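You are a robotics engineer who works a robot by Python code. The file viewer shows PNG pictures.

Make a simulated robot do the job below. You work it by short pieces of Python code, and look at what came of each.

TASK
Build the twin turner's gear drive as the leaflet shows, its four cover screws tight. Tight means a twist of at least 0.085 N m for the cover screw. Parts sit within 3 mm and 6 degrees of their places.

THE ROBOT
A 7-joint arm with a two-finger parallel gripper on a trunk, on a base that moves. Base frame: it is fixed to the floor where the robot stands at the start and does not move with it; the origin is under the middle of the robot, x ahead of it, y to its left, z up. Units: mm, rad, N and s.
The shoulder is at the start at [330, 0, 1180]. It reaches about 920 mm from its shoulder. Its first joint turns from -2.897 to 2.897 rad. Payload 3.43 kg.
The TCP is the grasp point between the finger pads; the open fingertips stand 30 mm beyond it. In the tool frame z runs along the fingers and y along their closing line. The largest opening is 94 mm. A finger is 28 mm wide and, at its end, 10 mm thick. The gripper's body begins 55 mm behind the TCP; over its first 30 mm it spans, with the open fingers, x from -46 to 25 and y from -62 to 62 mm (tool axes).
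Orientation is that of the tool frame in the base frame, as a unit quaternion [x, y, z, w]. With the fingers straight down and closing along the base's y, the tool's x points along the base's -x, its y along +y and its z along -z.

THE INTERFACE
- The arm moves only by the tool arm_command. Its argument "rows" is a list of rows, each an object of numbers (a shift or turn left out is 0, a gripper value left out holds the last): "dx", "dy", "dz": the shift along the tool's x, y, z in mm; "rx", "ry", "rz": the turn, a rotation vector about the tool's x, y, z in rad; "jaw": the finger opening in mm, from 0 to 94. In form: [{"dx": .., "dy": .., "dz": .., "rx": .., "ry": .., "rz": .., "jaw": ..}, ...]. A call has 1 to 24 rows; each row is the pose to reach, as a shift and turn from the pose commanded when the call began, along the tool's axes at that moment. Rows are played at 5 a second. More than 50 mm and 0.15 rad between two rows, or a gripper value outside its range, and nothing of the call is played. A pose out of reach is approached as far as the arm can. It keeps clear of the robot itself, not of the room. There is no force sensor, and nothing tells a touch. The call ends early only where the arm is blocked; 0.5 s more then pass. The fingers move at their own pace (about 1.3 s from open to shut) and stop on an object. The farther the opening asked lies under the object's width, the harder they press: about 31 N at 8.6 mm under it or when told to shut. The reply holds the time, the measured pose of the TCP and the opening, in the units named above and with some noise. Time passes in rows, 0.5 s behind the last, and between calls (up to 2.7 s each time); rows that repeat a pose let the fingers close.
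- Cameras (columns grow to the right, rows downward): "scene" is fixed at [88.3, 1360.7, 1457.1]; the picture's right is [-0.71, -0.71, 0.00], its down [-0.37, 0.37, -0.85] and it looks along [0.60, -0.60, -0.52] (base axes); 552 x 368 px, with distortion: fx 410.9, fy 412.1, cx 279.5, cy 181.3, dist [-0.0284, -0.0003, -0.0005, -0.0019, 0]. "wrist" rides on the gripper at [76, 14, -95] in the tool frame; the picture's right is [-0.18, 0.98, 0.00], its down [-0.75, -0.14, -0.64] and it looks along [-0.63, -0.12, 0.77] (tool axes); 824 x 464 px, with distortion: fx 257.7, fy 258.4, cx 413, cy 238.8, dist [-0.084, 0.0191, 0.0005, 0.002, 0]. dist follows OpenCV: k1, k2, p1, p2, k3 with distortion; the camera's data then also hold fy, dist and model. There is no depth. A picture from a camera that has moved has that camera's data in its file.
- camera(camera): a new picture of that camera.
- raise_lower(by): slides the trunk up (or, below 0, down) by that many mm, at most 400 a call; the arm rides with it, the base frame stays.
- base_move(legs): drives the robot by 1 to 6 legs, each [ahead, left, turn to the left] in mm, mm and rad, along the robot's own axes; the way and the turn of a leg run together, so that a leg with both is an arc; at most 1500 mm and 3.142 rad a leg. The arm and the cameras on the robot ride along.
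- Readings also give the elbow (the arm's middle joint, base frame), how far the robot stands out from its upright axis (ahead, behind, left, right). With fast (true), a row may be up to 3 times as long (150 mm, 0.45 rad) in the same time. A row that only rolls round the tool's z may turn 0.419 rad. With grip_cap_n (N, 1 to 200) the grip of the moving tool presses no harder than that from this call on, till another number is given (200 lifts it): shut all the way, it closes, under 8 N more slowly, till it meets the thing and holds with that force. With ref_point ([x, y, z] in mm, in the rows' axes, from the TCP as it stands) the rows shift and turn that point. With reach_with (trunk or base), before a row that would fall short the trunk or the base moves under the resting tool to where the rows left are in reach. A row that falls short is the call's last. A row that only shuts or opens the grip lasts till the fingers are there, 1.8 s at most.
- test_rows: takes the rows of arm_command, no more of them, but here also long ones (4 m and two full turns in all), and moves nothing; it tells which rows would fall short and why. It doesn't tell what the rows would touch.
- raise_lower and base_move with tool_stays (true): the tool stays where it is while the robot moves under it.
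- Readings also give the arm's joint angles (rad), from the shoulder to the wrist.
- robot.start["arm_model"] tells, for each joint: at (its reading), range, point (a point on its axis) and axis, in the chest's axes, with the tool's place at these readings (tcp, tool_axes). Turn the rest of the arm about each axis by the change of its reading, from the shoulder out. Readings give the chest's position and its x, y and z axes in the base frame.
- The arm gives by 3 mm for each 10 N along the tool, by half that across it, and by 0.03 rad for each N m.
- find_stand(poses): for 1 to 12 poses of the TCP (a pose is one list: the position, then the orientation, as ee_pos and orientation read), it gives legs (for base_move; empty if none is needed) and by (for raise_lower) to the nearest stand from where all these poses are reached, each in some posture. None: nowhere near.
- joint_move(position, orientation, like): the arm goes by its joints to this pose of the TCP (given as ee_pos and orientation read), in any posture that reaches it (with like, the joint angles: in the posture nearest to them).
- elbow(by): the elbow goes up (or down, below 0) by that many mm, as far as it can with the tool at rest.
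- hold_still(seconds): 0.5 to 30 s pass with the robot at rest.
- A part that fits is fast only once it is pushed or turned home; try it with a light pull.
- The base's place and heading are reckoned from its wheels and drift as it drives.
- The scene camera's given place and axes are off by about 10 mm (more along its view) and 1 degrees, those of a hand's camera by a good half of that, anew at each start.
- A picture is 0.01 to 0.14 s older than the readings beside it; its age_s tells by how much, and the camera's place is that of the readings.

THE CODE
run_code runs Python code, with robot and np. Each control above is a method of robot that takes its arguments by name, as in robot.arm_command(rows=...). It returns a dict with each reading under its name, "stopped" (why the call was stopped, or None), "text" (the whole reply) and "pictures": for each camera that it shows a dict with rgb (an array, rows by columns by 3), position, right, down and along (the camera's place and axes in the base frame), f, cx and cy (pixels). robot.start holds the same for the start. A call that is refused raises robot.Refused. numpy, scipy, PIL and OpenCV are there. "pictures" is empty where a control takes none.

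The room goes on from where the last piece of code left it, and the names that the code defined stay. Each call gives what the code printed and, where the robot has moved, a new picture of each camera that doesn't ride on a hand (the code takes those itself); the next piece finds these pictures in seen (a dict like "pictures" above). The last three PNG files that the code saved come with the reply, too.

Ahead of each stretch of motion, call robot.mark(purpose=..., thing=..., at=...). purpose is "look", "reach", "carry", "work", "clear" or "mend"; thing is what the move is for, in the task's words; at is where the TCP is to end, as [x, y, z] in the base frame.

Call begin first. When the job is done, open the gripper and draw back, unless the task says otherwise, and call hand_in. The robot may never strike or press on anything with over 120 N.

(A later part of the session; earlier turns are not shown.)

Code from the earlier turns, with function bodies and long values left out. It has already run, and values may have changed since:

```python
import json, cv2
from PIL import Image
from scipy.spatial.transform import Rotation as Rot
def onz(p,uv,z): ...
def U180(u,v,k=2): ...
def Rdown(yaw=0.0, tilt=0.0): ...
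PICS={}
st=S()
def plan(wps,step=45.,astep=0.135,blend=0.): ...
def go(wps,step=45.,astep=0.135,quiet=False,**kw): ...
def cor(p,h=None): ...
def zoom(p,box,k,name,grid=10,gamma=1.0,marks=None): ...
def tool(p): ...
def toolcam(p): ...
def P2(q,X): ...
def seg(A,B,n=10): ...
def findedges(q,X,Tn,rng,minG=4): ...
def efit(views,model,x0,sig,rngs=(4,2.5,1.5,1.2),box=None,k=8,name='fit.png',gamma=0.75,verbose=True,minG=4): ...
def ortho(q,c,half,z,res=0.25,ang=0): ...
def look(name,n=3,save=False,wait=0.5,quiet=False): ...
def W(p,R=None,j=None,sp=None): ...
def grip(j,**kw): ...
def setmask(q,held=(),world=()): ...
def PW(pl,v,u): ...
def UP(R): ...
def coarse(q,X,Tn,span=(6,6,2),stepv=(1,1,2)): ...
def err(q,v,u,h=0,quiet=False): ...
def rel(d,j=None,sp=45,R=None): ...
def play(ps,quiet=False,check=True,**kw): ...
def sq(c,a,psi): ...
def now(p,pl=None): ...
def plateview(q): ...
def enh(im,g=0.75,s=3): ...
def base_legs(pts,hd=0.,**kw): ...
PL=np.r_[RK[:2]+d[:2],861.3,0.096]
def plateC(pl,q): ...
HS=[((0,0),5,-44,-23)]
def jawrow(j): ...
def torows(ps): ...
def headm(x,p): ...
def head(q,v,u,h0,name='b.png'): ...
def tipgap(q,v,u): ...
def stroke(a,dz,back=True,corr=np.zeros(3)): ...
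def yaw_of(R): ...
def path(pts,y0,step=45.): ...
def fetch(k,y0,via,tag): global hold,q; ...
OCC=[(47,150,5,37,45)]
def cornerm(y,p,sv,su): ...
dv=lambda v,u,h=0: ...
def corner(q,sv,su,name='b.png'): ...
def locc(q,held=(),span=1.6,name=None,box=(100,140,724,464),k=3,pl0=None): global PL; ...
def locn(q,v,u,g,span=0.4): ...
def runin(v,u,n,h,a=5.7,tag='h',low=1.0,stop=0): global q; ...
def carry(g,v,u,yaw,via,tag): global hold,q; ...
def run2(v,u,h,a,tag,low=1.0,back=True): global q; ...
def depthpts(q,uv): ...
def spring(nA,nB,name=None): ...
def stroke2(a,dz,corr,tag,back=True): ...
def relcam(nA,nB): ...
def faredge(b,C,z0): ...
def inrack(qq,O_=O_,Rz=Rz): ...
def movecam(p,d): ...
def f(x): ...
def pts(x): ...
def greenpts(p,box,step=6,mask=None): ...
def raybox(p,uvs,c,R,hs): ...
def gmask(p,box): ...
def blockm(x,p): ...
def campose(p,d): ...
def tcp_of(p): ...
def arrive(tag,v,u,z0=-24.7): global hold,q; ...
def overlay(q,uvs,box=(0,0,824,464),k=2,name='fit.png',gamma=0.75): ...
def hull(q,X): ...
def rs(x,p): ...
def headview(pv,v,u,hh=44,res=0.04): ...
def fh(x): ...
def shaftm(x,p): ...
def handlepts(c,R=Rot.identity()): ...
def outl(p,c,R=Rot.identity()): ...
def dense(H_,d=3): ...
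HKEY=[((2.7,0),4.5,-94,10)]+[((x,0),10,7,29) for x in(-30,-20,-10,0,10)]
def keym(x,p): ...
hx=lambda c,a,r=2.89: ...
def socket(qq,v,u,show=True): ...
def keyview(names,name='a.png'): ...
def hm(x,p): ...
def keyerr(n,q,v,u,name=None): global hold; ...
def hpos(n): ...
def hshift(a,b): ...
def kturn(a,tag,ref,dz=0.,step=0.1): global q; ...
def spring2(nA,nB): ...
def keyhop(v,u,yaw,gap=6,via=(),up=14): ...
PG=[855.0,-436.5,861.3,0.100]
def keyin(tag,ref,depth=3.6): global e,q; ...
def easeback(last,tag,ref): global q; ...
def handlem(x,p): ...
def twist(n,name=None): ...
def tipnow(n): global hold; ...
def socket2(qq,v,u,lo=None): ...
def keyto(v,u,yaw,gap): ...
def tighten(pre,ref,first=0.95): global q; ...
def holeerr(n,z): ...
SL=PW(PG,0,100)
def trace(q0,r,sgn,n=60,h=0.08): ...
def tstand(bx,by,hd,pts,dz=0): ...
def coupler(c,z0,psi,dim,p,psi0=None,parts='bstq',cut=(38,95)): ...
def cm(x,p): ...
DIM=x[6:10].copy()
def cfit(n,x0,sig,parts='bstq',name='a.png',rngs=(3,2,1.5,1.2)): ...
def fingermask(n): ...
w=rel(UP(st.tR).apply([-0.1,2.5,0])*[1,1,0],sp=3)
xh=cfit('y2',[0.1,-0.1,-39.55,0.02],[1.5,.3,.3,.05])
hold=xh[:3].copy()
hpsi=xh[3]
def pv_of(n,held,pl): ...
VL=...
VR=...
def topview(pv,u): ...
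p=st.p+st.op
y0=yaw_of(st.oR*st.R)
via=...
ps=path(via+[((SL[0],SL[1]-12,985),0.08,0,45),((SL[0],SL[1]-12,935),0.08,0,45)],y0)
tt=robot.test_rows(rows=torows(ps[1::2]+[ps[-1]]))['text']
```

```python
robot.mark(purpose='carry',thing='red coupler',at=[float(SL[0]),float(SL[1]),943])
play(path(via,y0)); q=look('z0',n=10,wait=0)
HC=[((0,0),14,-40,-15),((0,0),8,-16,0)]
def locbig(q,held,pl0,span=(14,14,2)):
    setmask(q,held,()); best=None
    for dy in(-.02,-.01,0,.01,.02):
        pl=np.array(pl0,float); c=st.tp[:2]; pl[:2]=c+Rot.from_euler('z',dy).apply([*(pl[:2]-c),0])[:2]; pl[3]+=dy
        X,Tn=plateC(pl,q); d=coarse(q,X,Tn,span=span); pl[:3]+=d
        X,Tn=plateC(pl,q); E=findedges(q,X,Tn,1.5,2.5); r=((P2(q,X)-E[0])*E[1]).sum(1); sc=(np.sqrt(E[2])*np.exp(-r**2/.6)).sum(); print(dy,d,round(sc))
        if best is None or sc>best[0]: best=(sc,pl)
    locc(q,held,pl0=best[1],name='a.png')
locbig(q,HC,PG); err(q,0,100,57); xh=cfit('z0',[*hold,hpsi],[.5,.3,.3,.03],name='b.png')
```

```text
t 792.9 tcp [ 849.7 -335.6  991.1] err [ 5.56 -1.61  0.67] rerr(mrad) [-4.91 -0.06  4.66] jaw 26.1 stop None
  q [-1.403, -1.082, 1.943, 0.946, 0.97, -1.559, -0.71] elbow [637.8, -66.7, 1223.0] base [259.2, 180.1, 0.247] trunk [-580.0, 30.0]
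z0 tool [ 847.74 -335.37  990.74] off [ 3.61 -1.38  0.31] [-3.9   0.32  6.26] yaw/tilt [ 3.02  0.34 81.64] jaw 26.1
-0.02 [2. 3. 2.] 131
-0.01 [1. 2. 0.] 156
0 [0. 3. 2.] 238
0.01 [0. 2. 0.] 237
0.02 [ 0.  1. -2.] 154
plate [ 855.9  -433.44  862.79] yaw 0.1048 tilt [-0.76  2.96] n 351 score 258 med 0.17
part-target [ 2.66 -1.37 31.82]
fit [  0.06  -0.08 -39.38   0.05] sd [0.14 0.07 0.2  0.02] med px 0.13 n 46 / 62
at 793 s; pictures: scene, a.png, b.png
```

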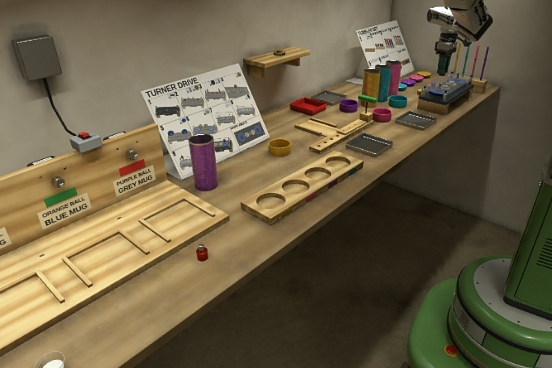

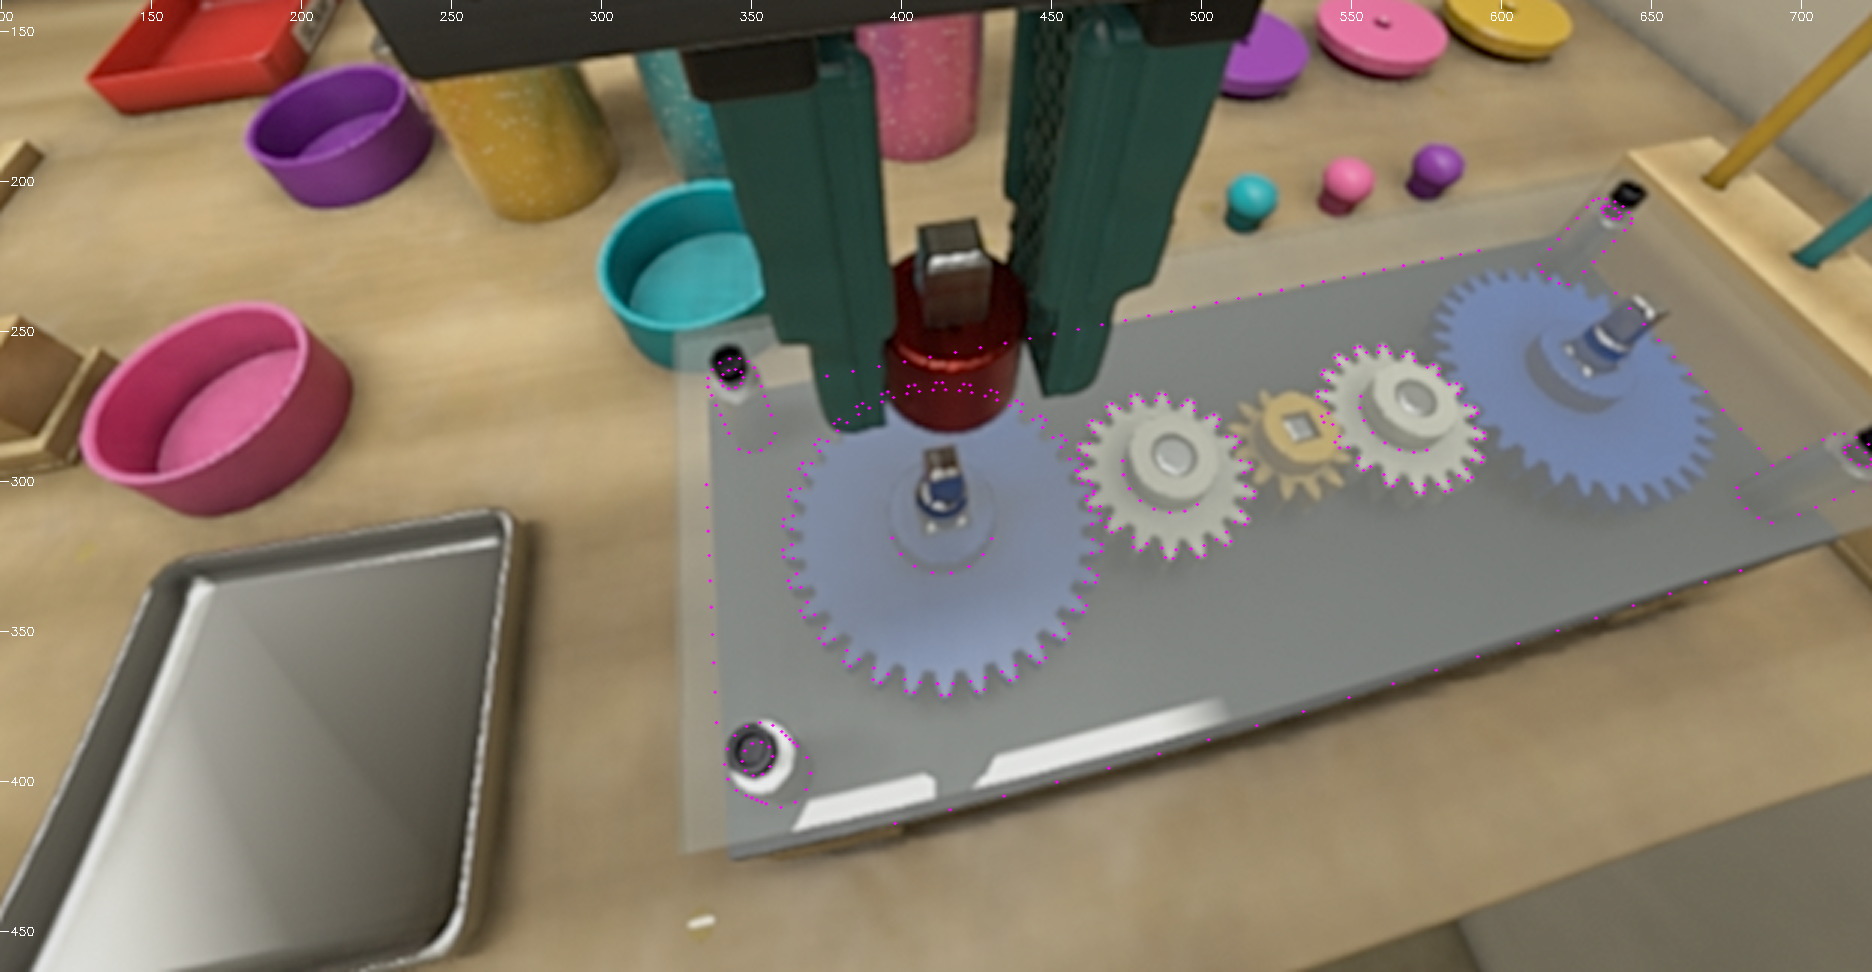

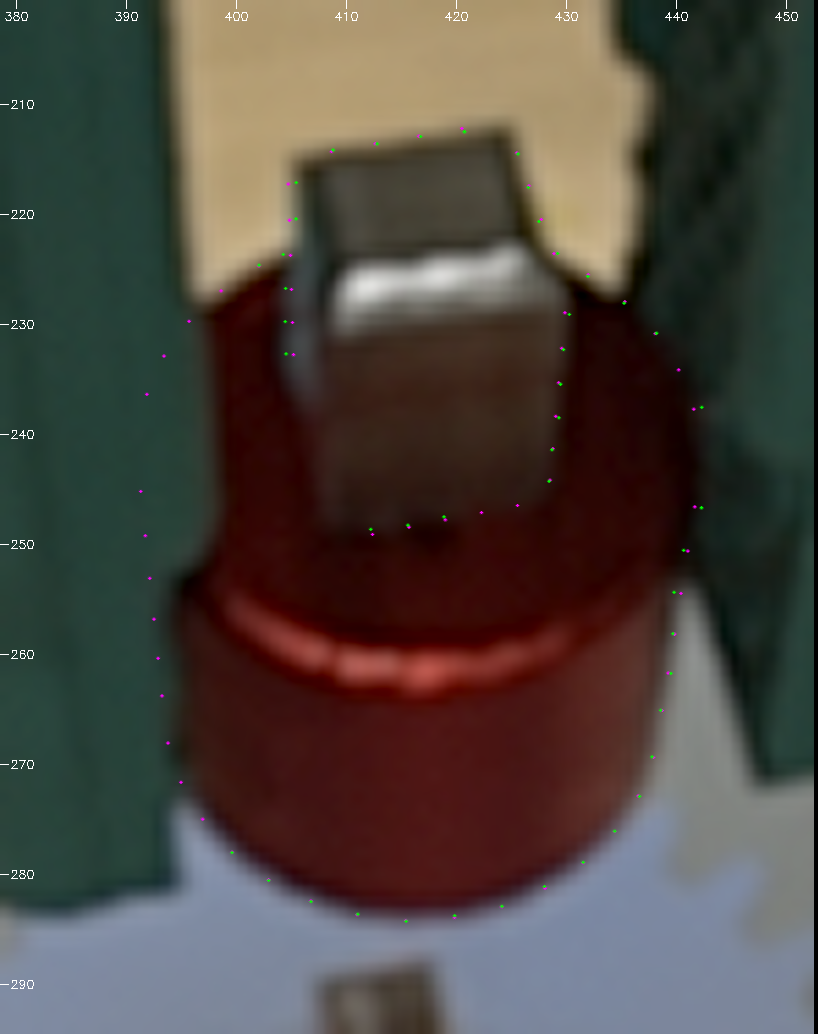

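```python
def tipangle(n,xh):
    "turn of the coupler's square in the hand, from its far top edge and its right top edge"
    t=toolcam(n); C=sq(xh[:2],DIM[2],xh[3]); z=xh[2]+DIM[3]-.4; out=[]
    for k in range(4):
        A,B=C[k],C[(k+1)%4]; m=(A+B)/2
        if (m-xh[:2])@(t['position'][:2]-m)>-20: continue
        X,Tn=seg([*(A+.15*(B-A)),z],[*(A+.85*(B-A)),z],14); e,nn,w=findedges(t,X,Tn,1.5,3); Y=np.array([onz(t,p_,z) for p_ in e])[:,:2]; Y=Y[w>0.3]
        if len(Y)>8: d=np.linalg.svd(Y-Y.mean(0))[2][0]; out.append((np.arctan2(d[1],d[0])+np.pi/4)%(np.pi/2)-np.pi/4)
    return out
print([np.round(tipangle(n,xh),3) for n in('y2','z0')])
hold=np.array([0.0,-0.13,-39.37]); hpsi=0.035
def cplto(v,u,psi,gap,sp=12):
    dy=(q['pl'][3]+psi-hpsi-yaw_of(st.tR)+np.pi/4)%(np.pi/2)-np.pi/4; Rr=Rot.from_euler('z',dy)
    e=st.tp+UP(Rr*st.tR).apply(hold)-q['at'](v,u,57); R=Rr*st.R; print('turn',dy,'e',e)
    go([rel([-e[0],-e[1],-e[2]+gap+5],sp=sp,R=R),rel([-e[0],-e[1],-e[2]+gap],sp=3,R=R)],quiet=True)
cplto(-0.1,100.1,0,2.5)
q=look('z1',n=10,wait=0); locc(q,HC,pl0=PL); e=err(q,-0.1,100.1,57); print(yaw_of(st.tR)+hpsi-q['pl'][3]); zoom('z1',(375,230,460,320),10,'a.png',gamma=0.7);
```

```text
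[array([-0.02,  0.04]), array([ 0.05, -0.  ])]
turn -0.011870617635403757 e [ 2.89 -1.36 31.8 ]
z1 tool [ 845.64 -333.53  962.97] off [ 4.38 -0.9   1.83] [-3.42 -1.35  8.96] yaw/tilt [ 3.45 -1.4  72.47] jaw 26.1
plate [ 855.9  -432.55  863.64] yaw 0.1032 tilt [-2.73  1.17] n 300 score 216 med 0.20
part-target [ 0.36 -0.16  3.02]
0.004279839788679171
at 794 s; pictures: scene, a.png
```

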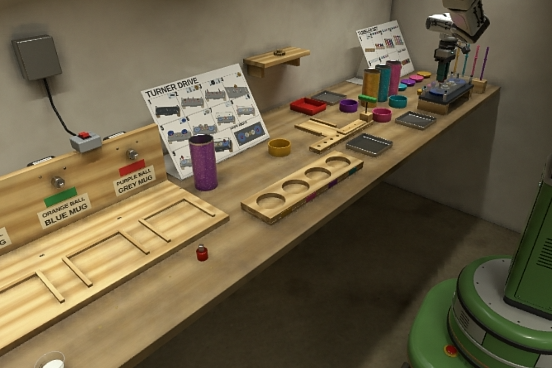

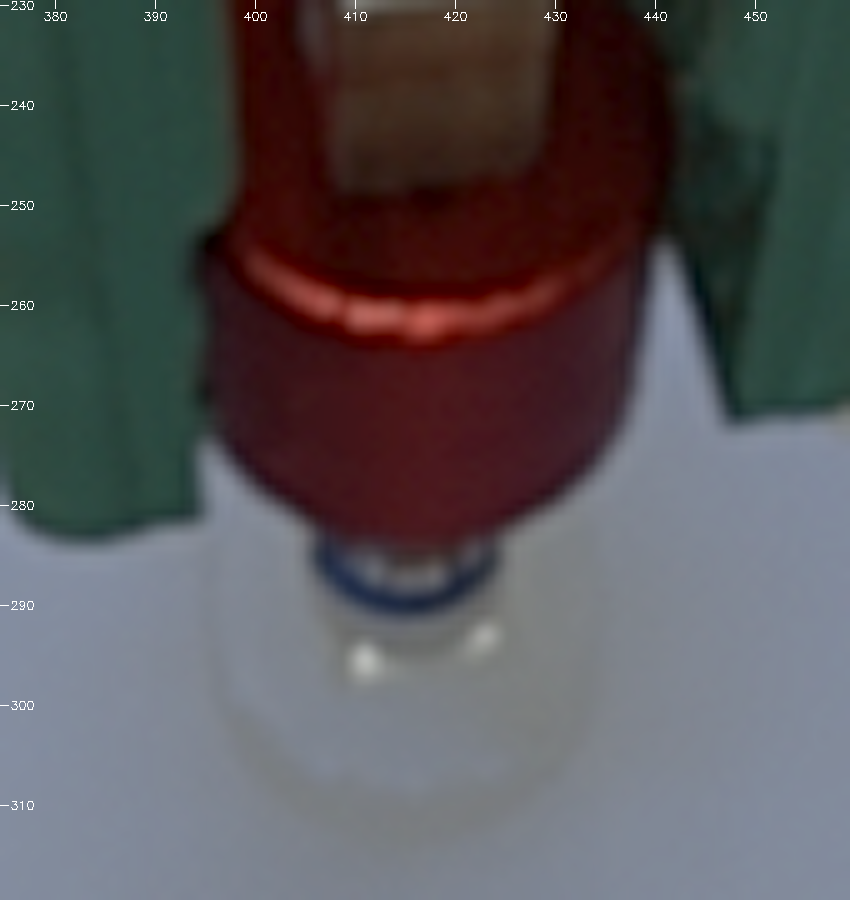

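```python
R_=Rot.from_euler('z',0.005)*st.R
go([rel([-e[0],-e[1],-1.8],sp=2,R=R_),rel([-e[0],-e[1],-e[2]-4.5],sp=1.5,R=R_)],quiet=True)
q=look('z2',n=10,wait=0); locc(q,HC,pl0=PL); e=err(q,-0.1,100.1,57); xh=cfit('z2',[*hold,hpsi],[.5,.3,.6,.03],name='b.png')
```

```text
z2 tool [ 845.18 -334.54  954.49] off [ 4.29 -2.08  0.88] [-2.47  3.43  3.92] yaw/tilt [ 4.56  3.36 72.41] jaw 26.1
plate [ 855.97 -433.36  863.54] yaw 0.1042 tilt [-3.04  5.48] n 295 score 215 med 0.20
part-target [ 0.27 -0.3  -5.03]
fit [ -0.03  -0.05 -39.3    0.06] sd [0.18 0.07 0.26 0.02] med px 0.17 n 47 / 62
at 796 s; pictures: scene, b.png
```

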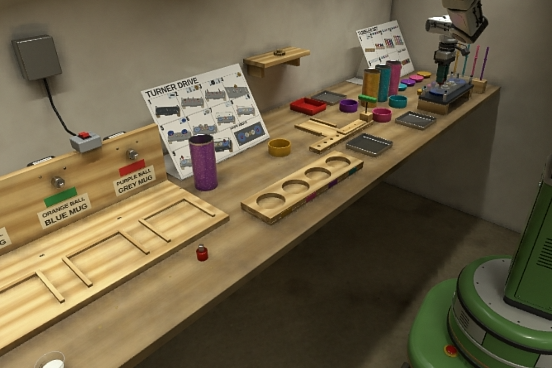

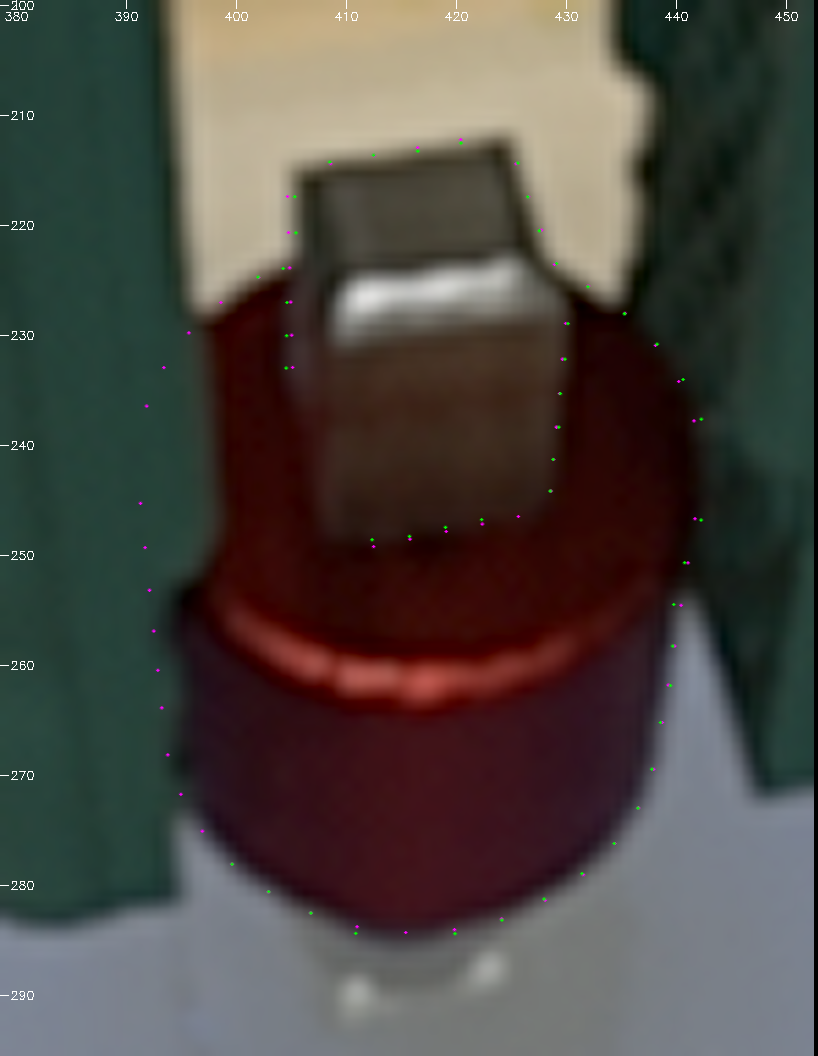

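```python
robot.mark(purpose='work',thing='red coupler',at=[float(st.tp[0]),float(st.tp[1]),float(st.tp[2]-9)])
go([rel([-e[0]*.5,-e[1]*.5,-13],sp=2.2)],quiet=True)
q=look('z3',n=10,wait=0); locc(q,HC,pl0=PL); e=err(q,-0.1,100.1,57); xh=cfit('z3',[*hold,hpsi],[.5,.3,.6,.03],name='b.png'); spring2('z2','z3')
```

```text
z3 tool [ 845.3  -334.41  942.38] off [ 4.54 -2.1   1.77] [-5.11  1.23  4.96] yaw/tilt [ 1.85  1.25 73.46] jaw 26.1
plate [ 855.92 -433.07  861.15] yaw 0.1039 tilt [-4.87  3.21] n 301 score 211 med 0.20
part-target [  0.19  -0.39 -14.94]
fit [  0.05  -0.06 -39.35   0.05] sd [0.16 0.07 0.25 0.02] med px 0.09 n 44 / 62
z2 -> z3 shift [  0.13  -0.17 -10.89] turn 1.0, commanded 0.0, lag gained 1.0 mrad n 244 med 0.07
at 797 s; pictures: scene, b.png
```

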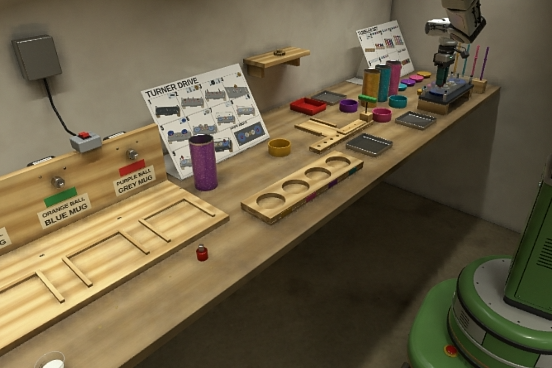

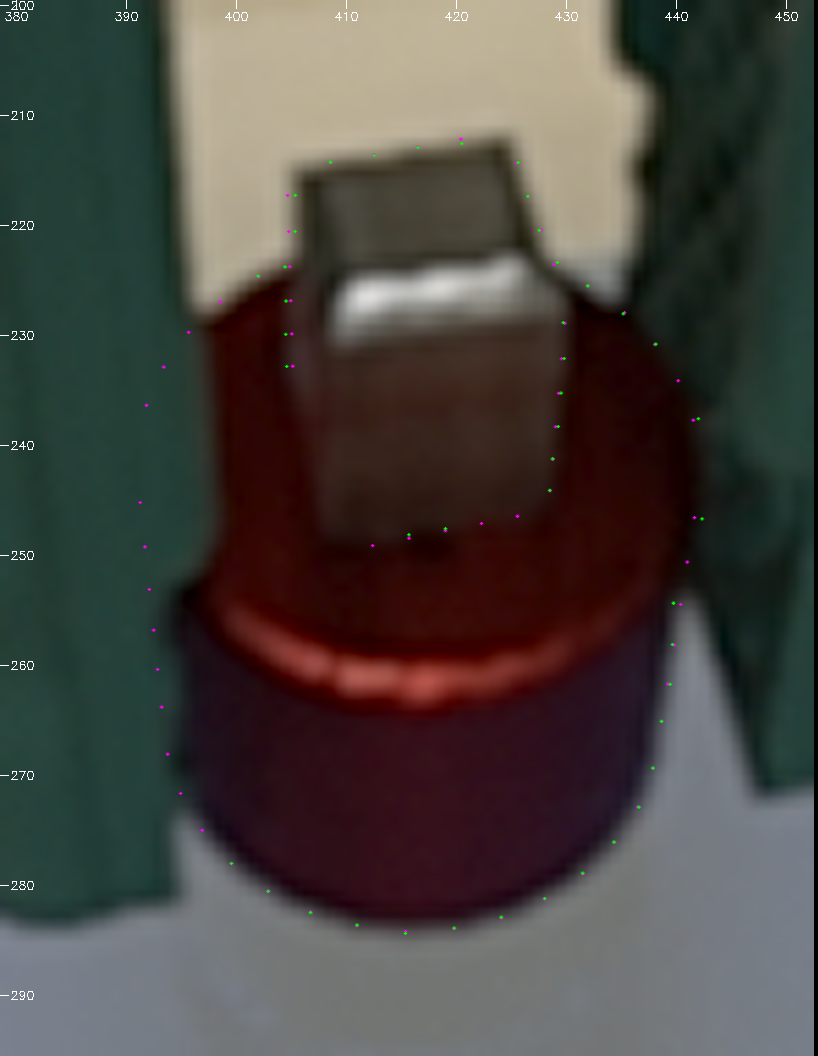

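```python
go([rel([0,0,-2.6],sp=1.3)],quiet=True)
q=look('z4',n=10,wait=0); locc(q,HC,pl0=PL); e=err(q,-0.1,100.1,57); xh=cfit('z4',[*hold,hpsi],[.5,.3,.6,.03],name=None); spring('z3','z4')
R1=now([760,950,830])[:2]; print(R1, now([1030,745,0]), now([665,1345,0]))
for n in ('k1','k4'): Image.fromarray(PICS[n]['rgb']).rotate(180).resize((1648,928),Image.BICUBIC).save(n+'.png')
for b in((120,650,0.35),(120,600,0.5),(150,560,0.6),(150,700,0.25),(100,700,0.25)):
    tstand(*b,[((*R1,960),0.5),((*R1,900),0.5),((*R1,840),0.5),((R1[0]-12,R1[1]+15,840),0.5)])
```

```text
z4 tool [ 845.22 -334.43  942.38] off [ 4.46 -2.11  4.37] [-5.56  0.    5.35] yaw/tilt [ 1.35  0.05 73.85] jaw 26.1
plate [ 855.88 -433.21  861.03] yaw 0.1040 tilt [-4.36  2.72] n 295 score 209 med 0.20
part-target [  0.14  -0.34 -14.86]
fit [  0.1   -0.07 -39.44   0.05] sd [0.17 0.07 0.26 0.02] med px 0.15 n 47 / 62
z3 -> z4 shift [-0.1   0.06 -0.03] turn mrad (z<0 is clockwise) [-1.   -1.29  0.32] sd 0.02 n 295 med 0.03
[708.91 986.86] [990.62 798.27   0.  ] [ 590.6  1375.52    0.  ]
(120, 650, 0.35) every row is in reach
(120, 600, 0.5) every row is in reach
(150, 560, 0.6) every row is in reach
(150, 700, 0.25) every row is in reach
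(100, 700, 0.25) every row is in reach
at 798 s; pictures: scene, k1.png, k4.png
```

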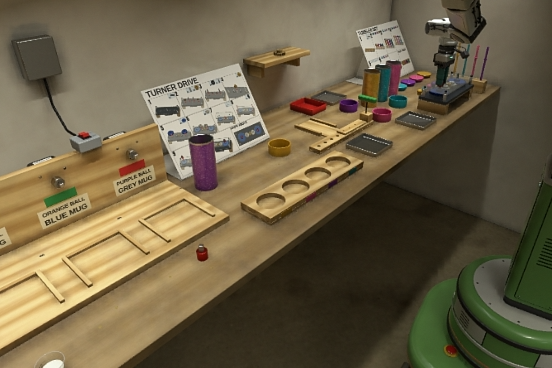

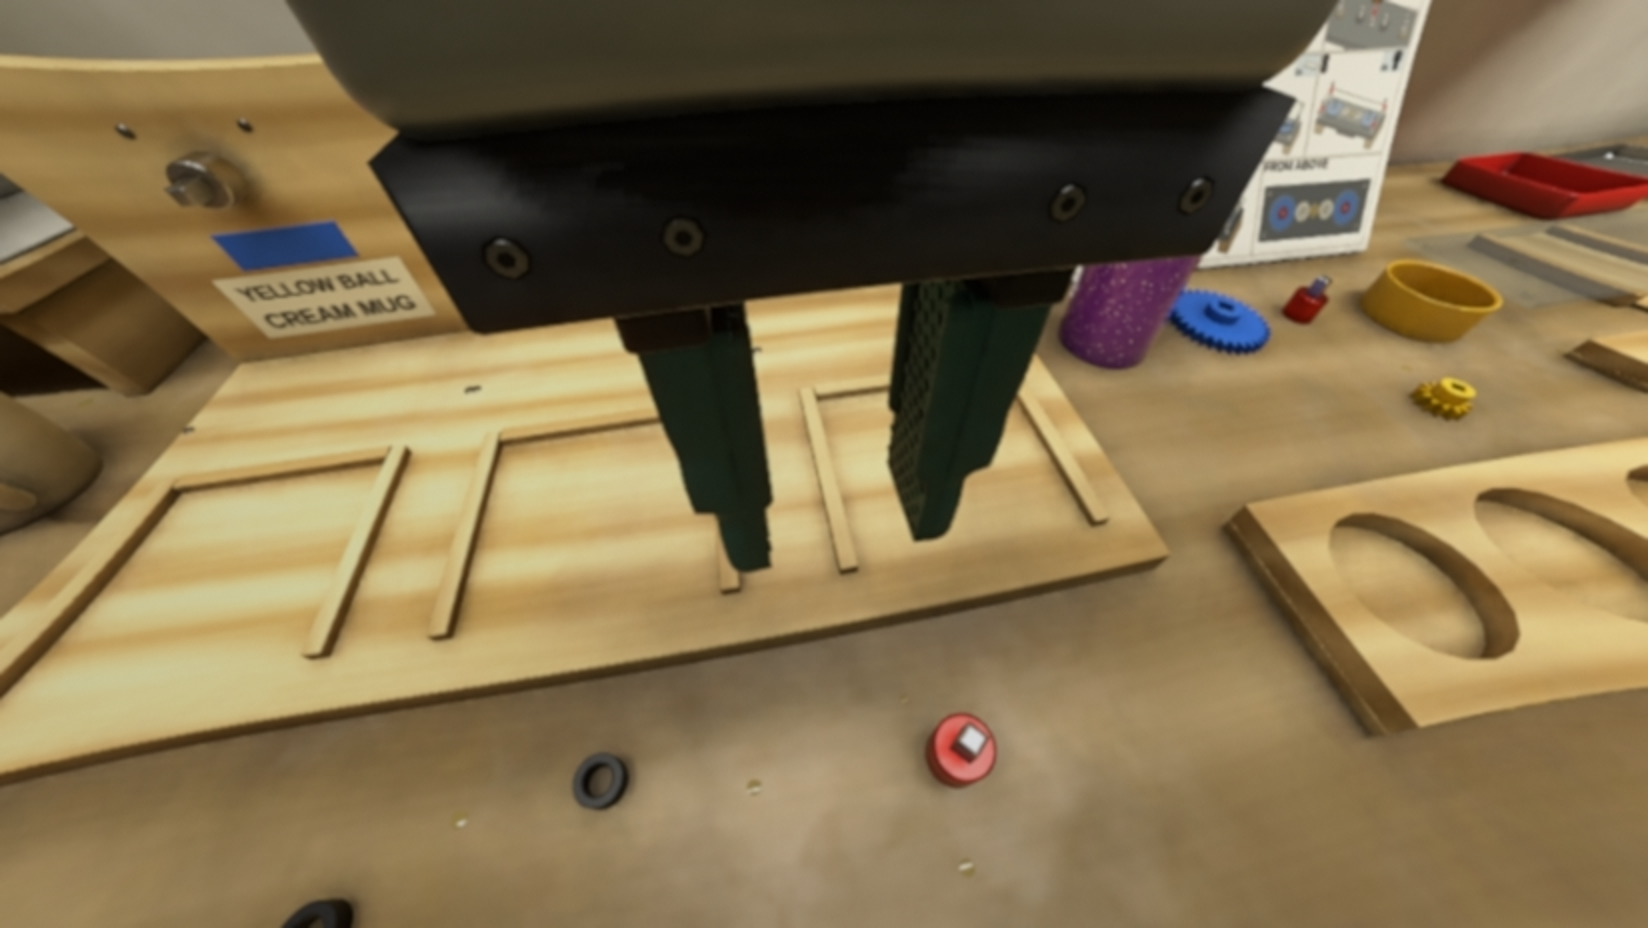

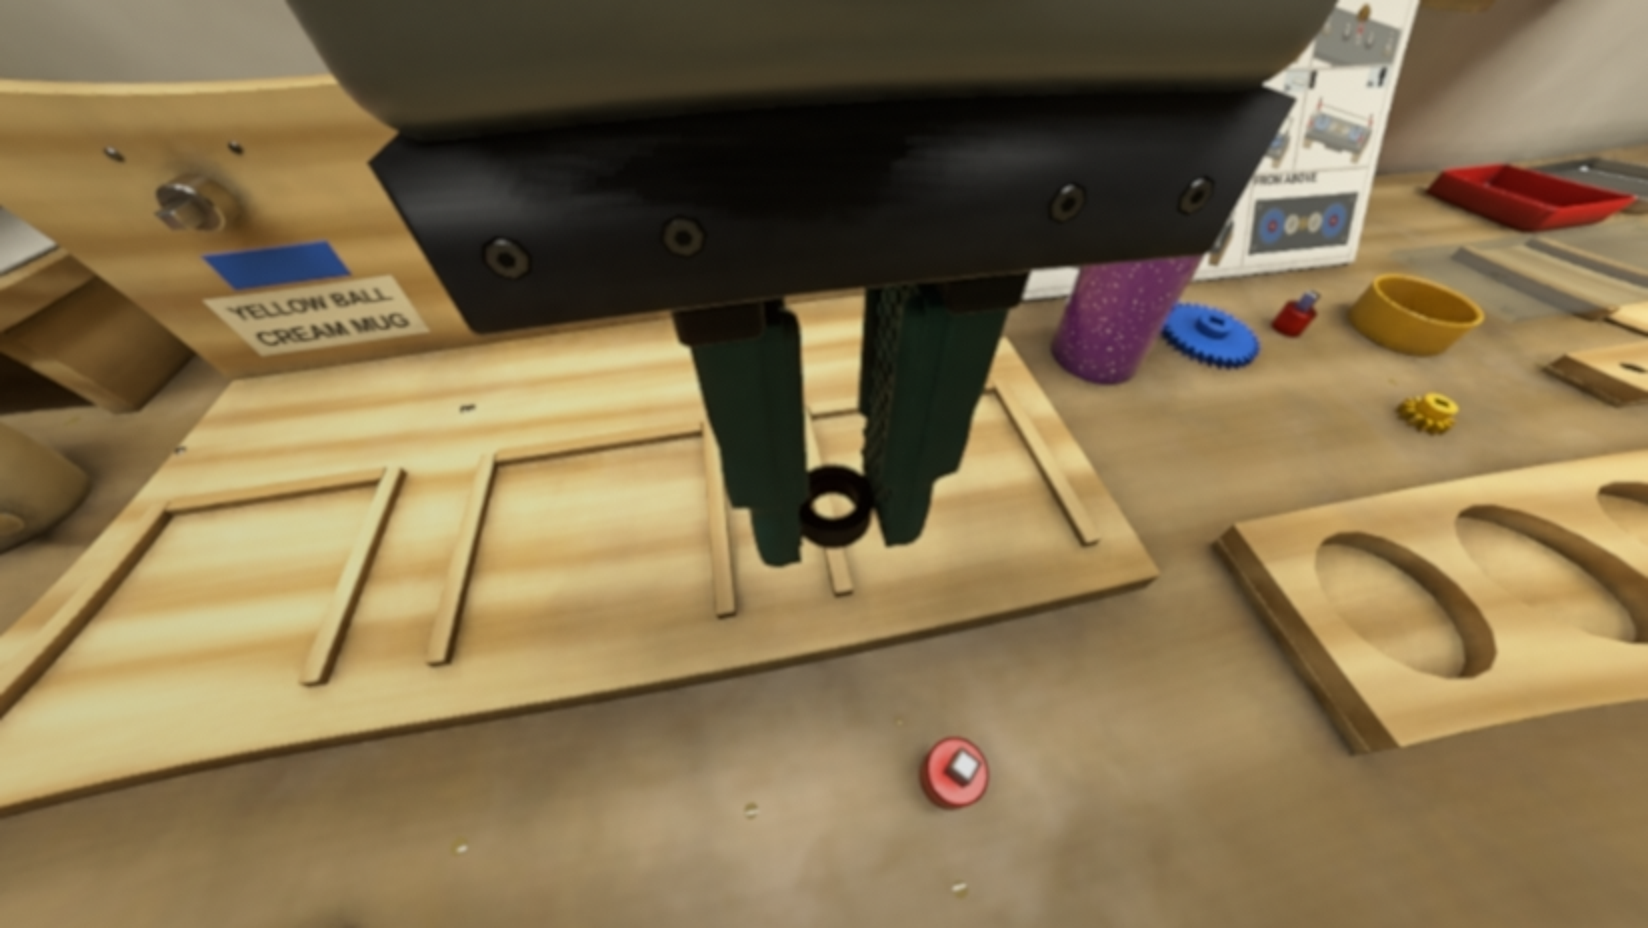

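```python
k1=cor('k1'); c=onz(k1,U180(961,747),824)[:2]; xs=[]
for p0 in(0.5,0.8,1.1): xs.append(efit([k1],lambda x,p:coupler(x[:2],x[2],x[3],DIM,p,psi0=p0,parts='bq'),[*c,800.6,p0],[3,3,.7,.3],rngs=(3,2,1.5,1.2),name='b.png' if p0==0.8 else None,k=12))
print(yaw_of(tool(PICS['k1'])[1]))
robot.mark(purpose='clear',thing='red coupler',at=[float(st.tp[0]),float(st.tp[1]),1000])
go([rel([0,0,4.3],j=0,sp=4.5)],quiet=True); play(jawrow(42)(),quiet=True)
go([rel([0,0,20],j=42,sp=10),rel([2,6,58],j=42,sp=20)],quiet=True)
q=look('z5',n=10,wait=0); OCC.append((0,100,14,41,82)); locc(q,(),pl0=PL)
def cplcheck(q,u,name='a.png'):
    pv=plateview(q); pv['mask']=setmask(dict(q))['mask']
    return efit([pv],lambda x,p:coupler(x[:2],x[2],x[3],DIM,p,psi0=0.),[0,u,42,0],[1,1,2,.1],rngs=(2.5,1.5,1.2),name=name,k=11,minG=3)
cplcheck(q,100)
```

```text
fit [756.55 961.77 800.88   0.67] sd [0.1  0.17 0.67 0.03] med px 0.08 n 36 / 44
fit [756.69 961.82 800.9    0.77] sd [0.1  0.17 0.66 0.02] med px 0.11 n 36 / 40
fit [756.7  961.84 800.9    0.78] sd [0.09 0.16 0.66 0.02] med px 0.06 n 41 / 45
0.05255362416168566
z5 tool [ 847.52 -328.19 1001.51] off [ 4.77 -1.88  1.2 ] [-3.2   1.95  4.17] yaw/tilt [ 3.77  1.9  72.67] jaw 41.9
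plate [ 856.32 -433.21  862.69] yaw 0.1059 tilt [-4.32  2.22] n 334 score 224 med 0.20
fit [ 0.19 99.99 40.91 -0.01] sd [0.2  0.08 0.49 0.03] med px 0.08 n 52 / 62
at 801 s; pictures: scene, b.png, a.png
```

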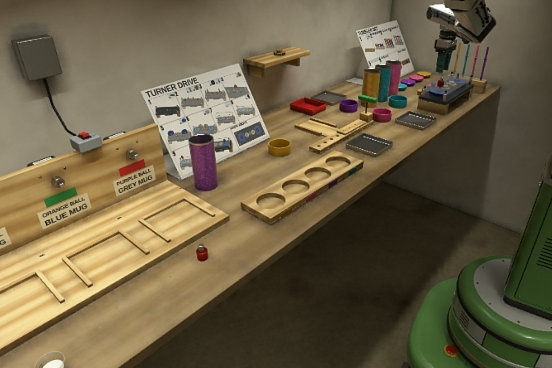

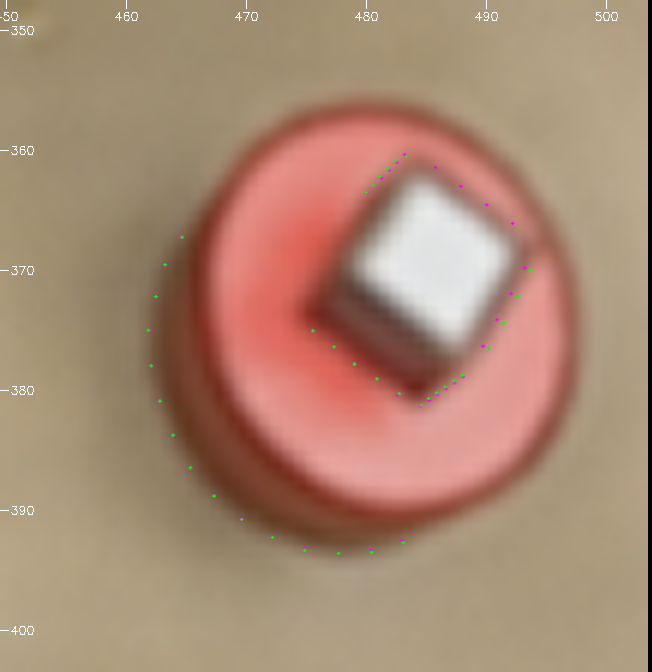

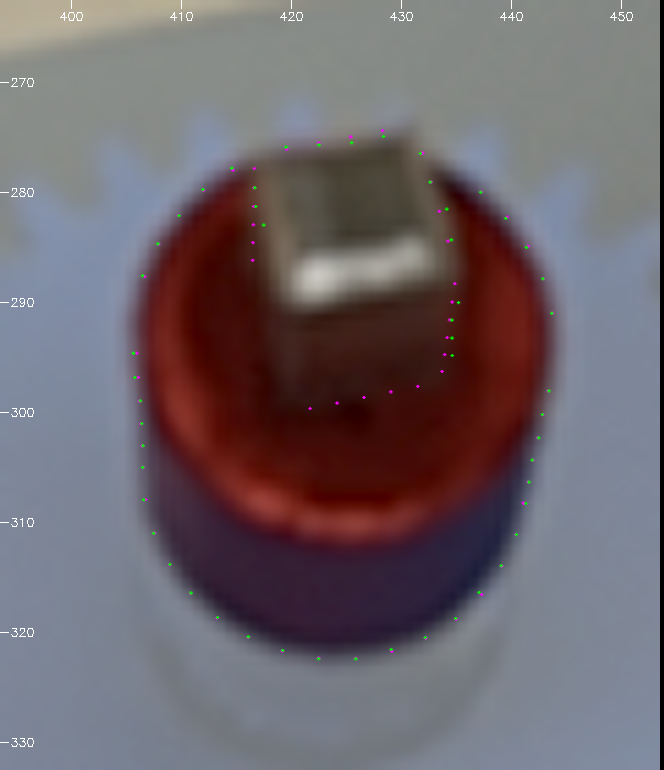

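```python
R1=now([758,956,830])[:2]; robot.mark(purpose='reach',thing='red coupler',at=[float(R1[0]),float(R1[1]),840])
bx,by,bh=st.r['robot x, y, heading']; B1=np.array([150,690.]); A=R1-(B1-[bx,by]); print(R1,A)
p=st.p+st.op; y0=yaw_of(st.oR*st.R)
ps=path([((880,-180,1005),0.2,42,45),((905,120,995),0.5,42,45),((880,330,975),0.75,42,45),((A[0],A[1]-4,945),0.8,42,40)],y0); print(len(ps))
tt=robot.test_rows(rows=torows(ps))['text']; print(tt)
if 'every row' in tt:
    play(ps); base_legs([B1]); st.op=np.zeros(3); st.oR=Rot.identity()
    q=look('A0',n=10,wait=0,save=True)
```

```text
[704.2  992.44] [813.4  482.54]
21
every row is in reach
t 805.5 tcp [811.1 481.3 945.5] err [2.47 0.88 1.7 ] rerr(mrad) [ 0.97 -2.8   0.82] jaw 41.9 stop None
  q [-2.246, -0.792, 1.031, 2.314, 0.67, -1.777, 0.998] elbow [796.1, 140.9, 1110.7] base [259.2, 180.0, 0.247] trunk [-580.0, 30.0]
t 808.8 tcp [701.8 988.4 944.8] err [ 1.78  0.12 -1.38] rerr(mrad) [ 4.48 -1.48  0.34] jaw 41.9 stop None
  q [-2.241, -0.792, 1.03, 2.314, 0.668, -1.775, 0.997] elbow [687.1, 648.8, 1110.2] base [149.0, 689.6, 0.254] trunk [-580.0, 30.0]
A0 tool [701.38 987.67 945.87] off [ 1.36 -0.61 -0.32] [ 0.86 -2.63 -0.72] yaw/tilt [  2.27  -5.81 793.76] jaw 41.9
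at 809 s; pictures: scene, A0.png
```

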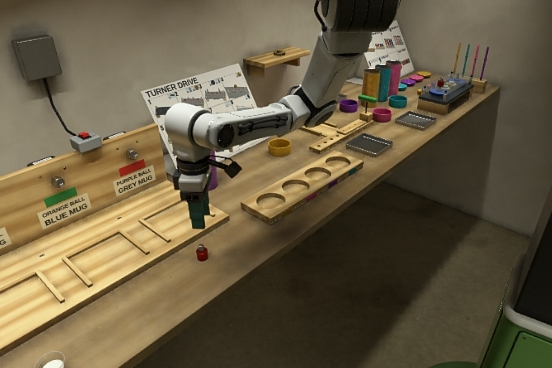

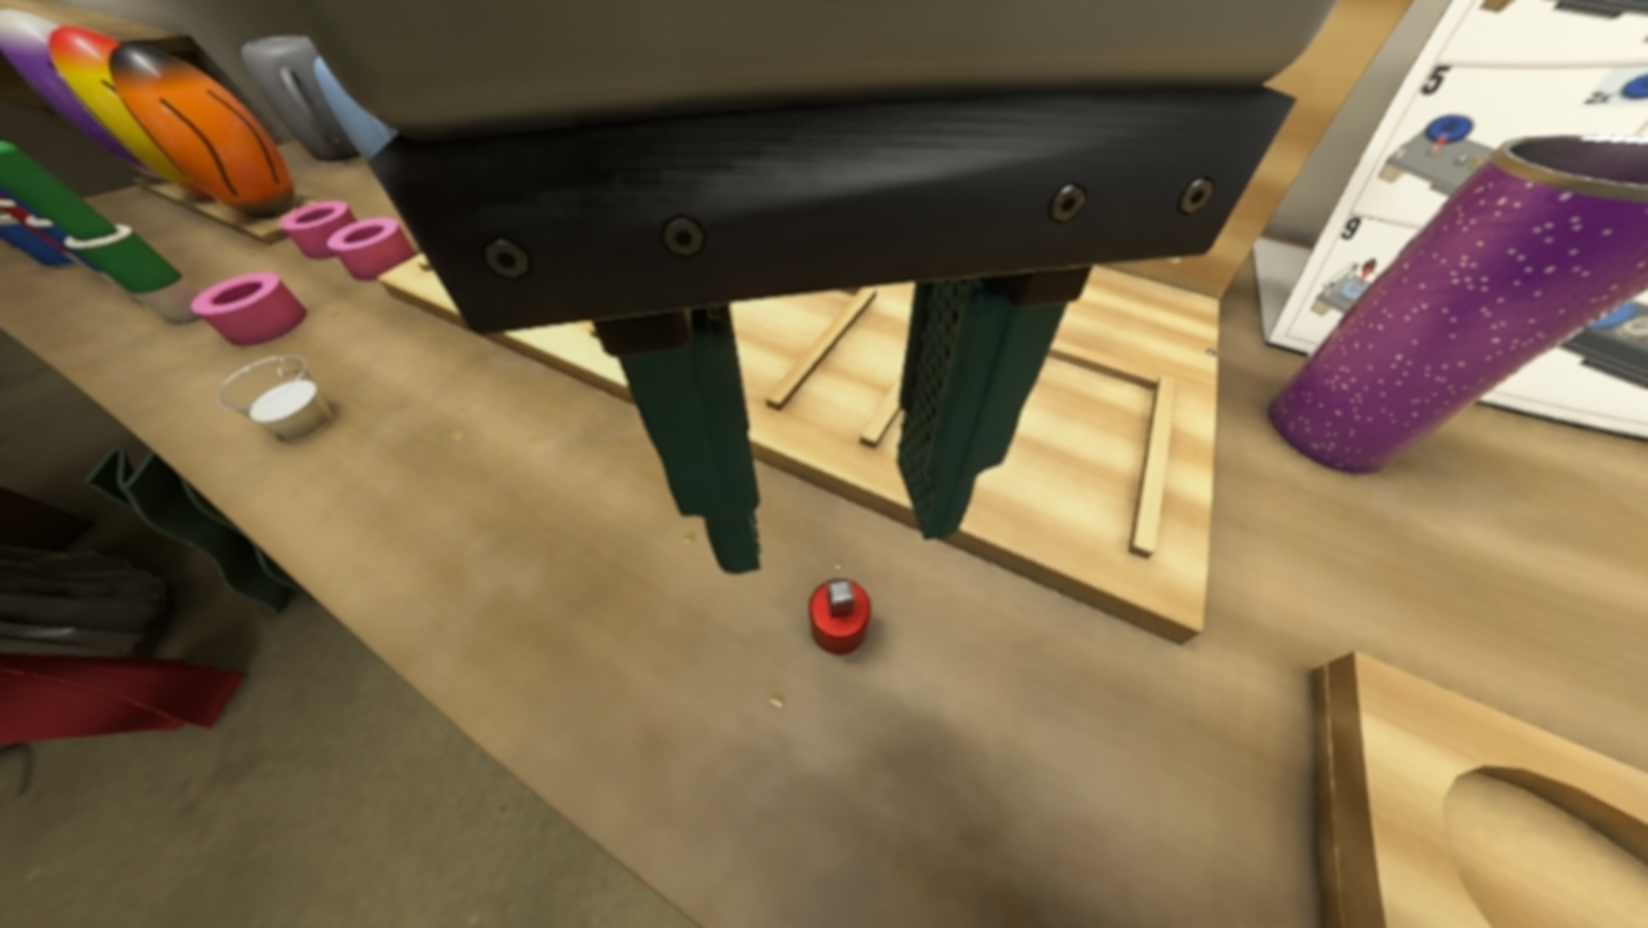

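```python
c=onz(q,U180(840,610),824)[:2]
x=efit([q],lambda x,p:coupler(x[:2],x[2],x[3],DIM,p,psi0=0.82),[*c,800.6,0.82],[3,3,1,.1],rngs=(3,2,1.5,1.2),name='b.png',k=12,minG=3); CP=x.copy()
T=np.array([CP[0],CP[1],CP[2]+39.6]); Rv=Rdown(CP[3]); assert np.linalg.norm(T[:2]-st.tp[:2])<25
go([W(T+[0,0,55],Rv,40,26),W(T+[0,0,14],Rv,40,20),W(T,Rv,40,8)],quiet=True)
q=look('A1',n=10,wait=0); g=UP(st.tR).inv().apply(CP[:3]-st.tp); xh=cfit('A1',[*g,CP[3]-yaw_of(st.tR)],[2,2,1.5,.05])
```

```text
fit [713.06 990.67 802.4    0.78] sd [0.24 0.15 0.69 0.03] med px 0.16 n 55 / 62
A1 tool [712.68 990.29 841.98] off [ 0.98 -0.99 -0.34] [-0.24 -3.08  5.63] yaw/tilt [ -1.23  -0.01 783.19] jaw 39.8
fit [ -0.4   -0.11 -41.18   0.02] sd [0.17 0.06 0.27 0.02] med px 0.15 n 55 / 62
at 811 s; pictures: scene, b.png, a.png
```

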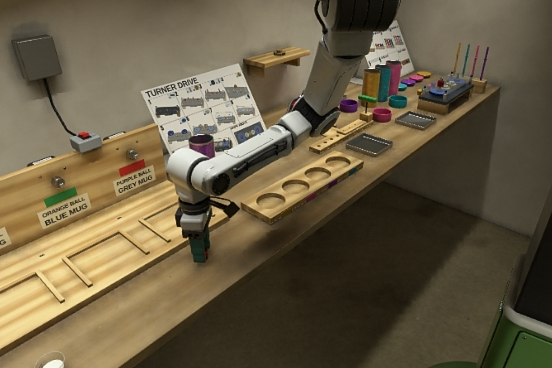

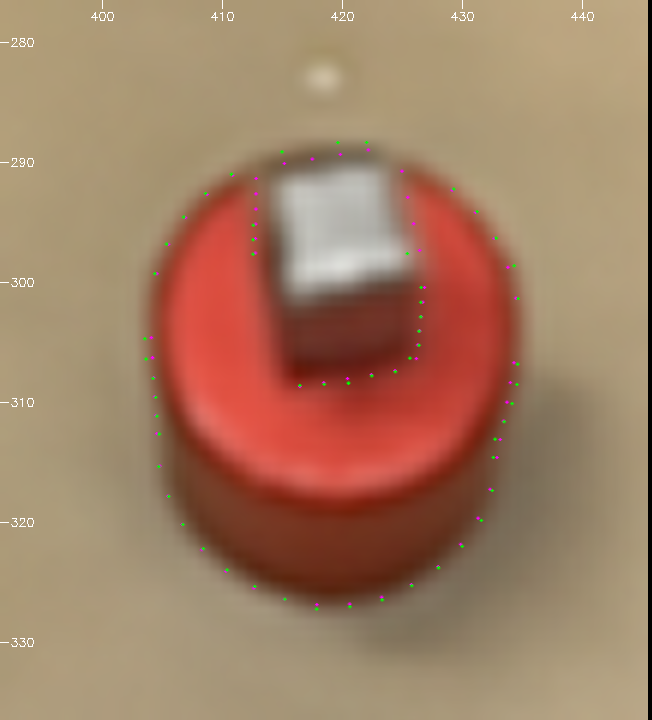

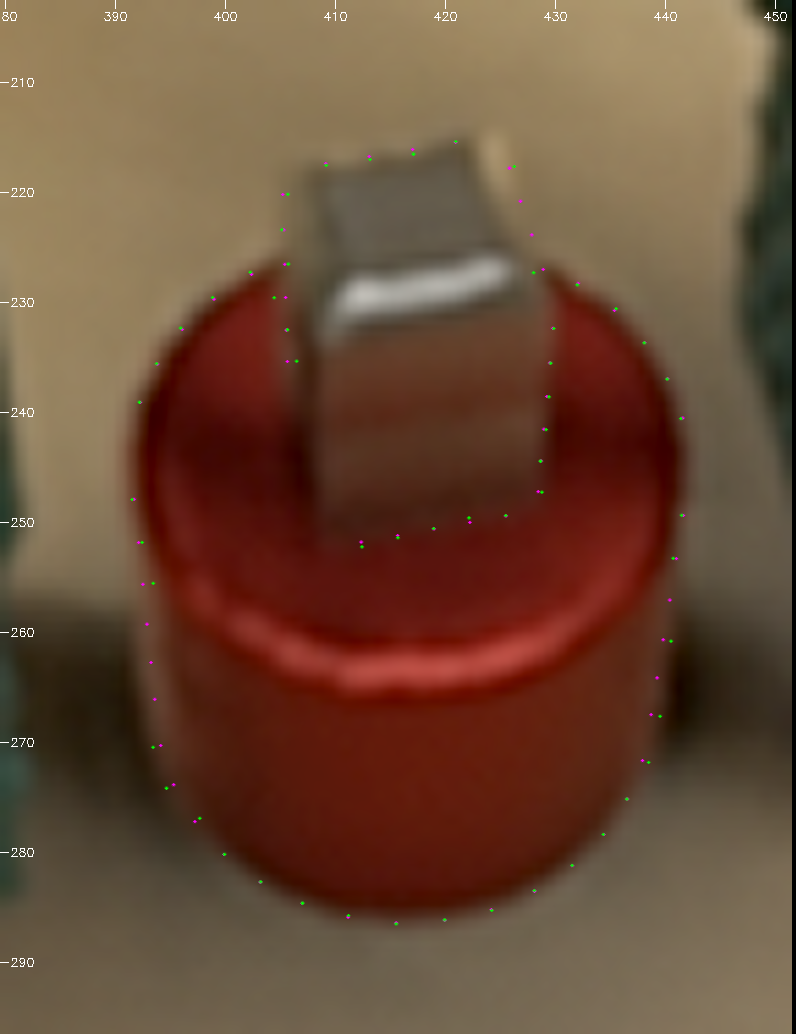

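```python
go([rel(UP(st.tR).apply([-0.4,0,0])+[0,0,-1.6],sp=2)],quiet=True); grip(0,quiet=True); print(st.r['grip_width']); assert 24<st.r['grip_width']<28
SR=PW(PL,0,-100); robot.mark(purpose='carry',thing='red coupler',at=[float(SR[0]),float(SR[1]),943])
p=st.p+st.op; y0=yaw_of(st.oR*st.R)
play(path([(p+[0,0,12],y0,0,6),(p+[0,0,55],y0-.1,0,22),(p+[4,-10,160],0.45,0,40)],y0),quiet=True)
q=look('A2',n=8,wait=0); xh=cfit('A2',[0,-0.1,-39.5,0.02],[1,.3,.6,.05]); assert abs(xh[2]+39.5)<1.5
hold=xh[:3].copy(); hpsi=xh[3]
base_legs([(270,-60)]); st.op=np.zeros(3); st.oR=Rot.identity()
y0=yaw_of(st.R)
ps=path([((890,60,1005),0.3,0,45),((902,-250,1005),0.1,0,45),((SR[0]+8,SR[1]+35,1002),0.08,0,45),((SR[0],SR[1],994),0.08,0,22)],y0); tt=robot.test_rows(rows=torows(ps))['text']; print(tt)
if 'every row' in tt:
    play(ps); q=look('A3',n=10,wait=0); locbig(q,HC,PL,span=(20,20,2)); err(q,-0.4,-100,57); xh=cfit('A3',[*hold,hpsi],[.5,.3,.3,.03],name='b.png')
```

```text
26.1
A2 tool [ 714.89  978.68 1000.51] off [-0.53 -2.31 -0.2 ] [-4.52  0.97 -1.9 ] yaw/tilt [ -3.29   4.93 442.46] jaw 26.0
fit [  1.14  -0.06 -39.31   0.08] sd [0.19 0.08 0.28 0.02] med px 0.19 n 39 / 62
t 818.8 tcp [ 836.6  233.6 1001. ] err [ 1.37 -1.52  2.  ] rerr(mrad) [-1.03  0.83 -2.29] jaw 26.0 stop None
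  q [-2.279, -0.866, 1.183, 2.416, 0.833, -1.869, 1.389] elbow [833.6, -100.4, 1133.4] base [268.4, -62.0, 0.261] trunk [-580.0, 30.0]
every row is in reach
t 823.2 tcp [ 868.  -533.4  996.4] err [ 1.1  -0.75  2.4 ] rerr(mrad) [-6.   -0.24  2.04] jaw 26.0 stop None
  q [-1.283, -1.03, 1.859, 1.229, 0.962, -1.623, -0.552] elbow [616.5, -302.4, 1205.2] base [268.3, -61.6, 0.261] trunk [-580.0, 30.0]
A3 tool [ 867.   -534.92  996.81] off [ 0.11 -2.27  2.81] [-7.72 -3.24  2.51] yaw/tilt [-7.85 -2.93 82.51] jaw 26.0
-0.02 [ 9.  3. -2.] 116
-0.01 [11.  3. -2.] 161
0 [12.  3. -2.] 216
0.01 [13.  4. -2.] 278
0.02 [14.  4. -2.] 231
plate [ 868.63 -429.91  861.37] yaw 0.1168 tilt [-0.5   2.76] n 423 score 278 med 0.20
part-target [-11.14  -5.83  39.39]
fit [  1.15  -0.1  -39.24   0.08] sd [0.15 0.07 0.21 0.02] med px 0.10 n 40 / 62
at 823 s; pictures: scene, a.png, b.png
```

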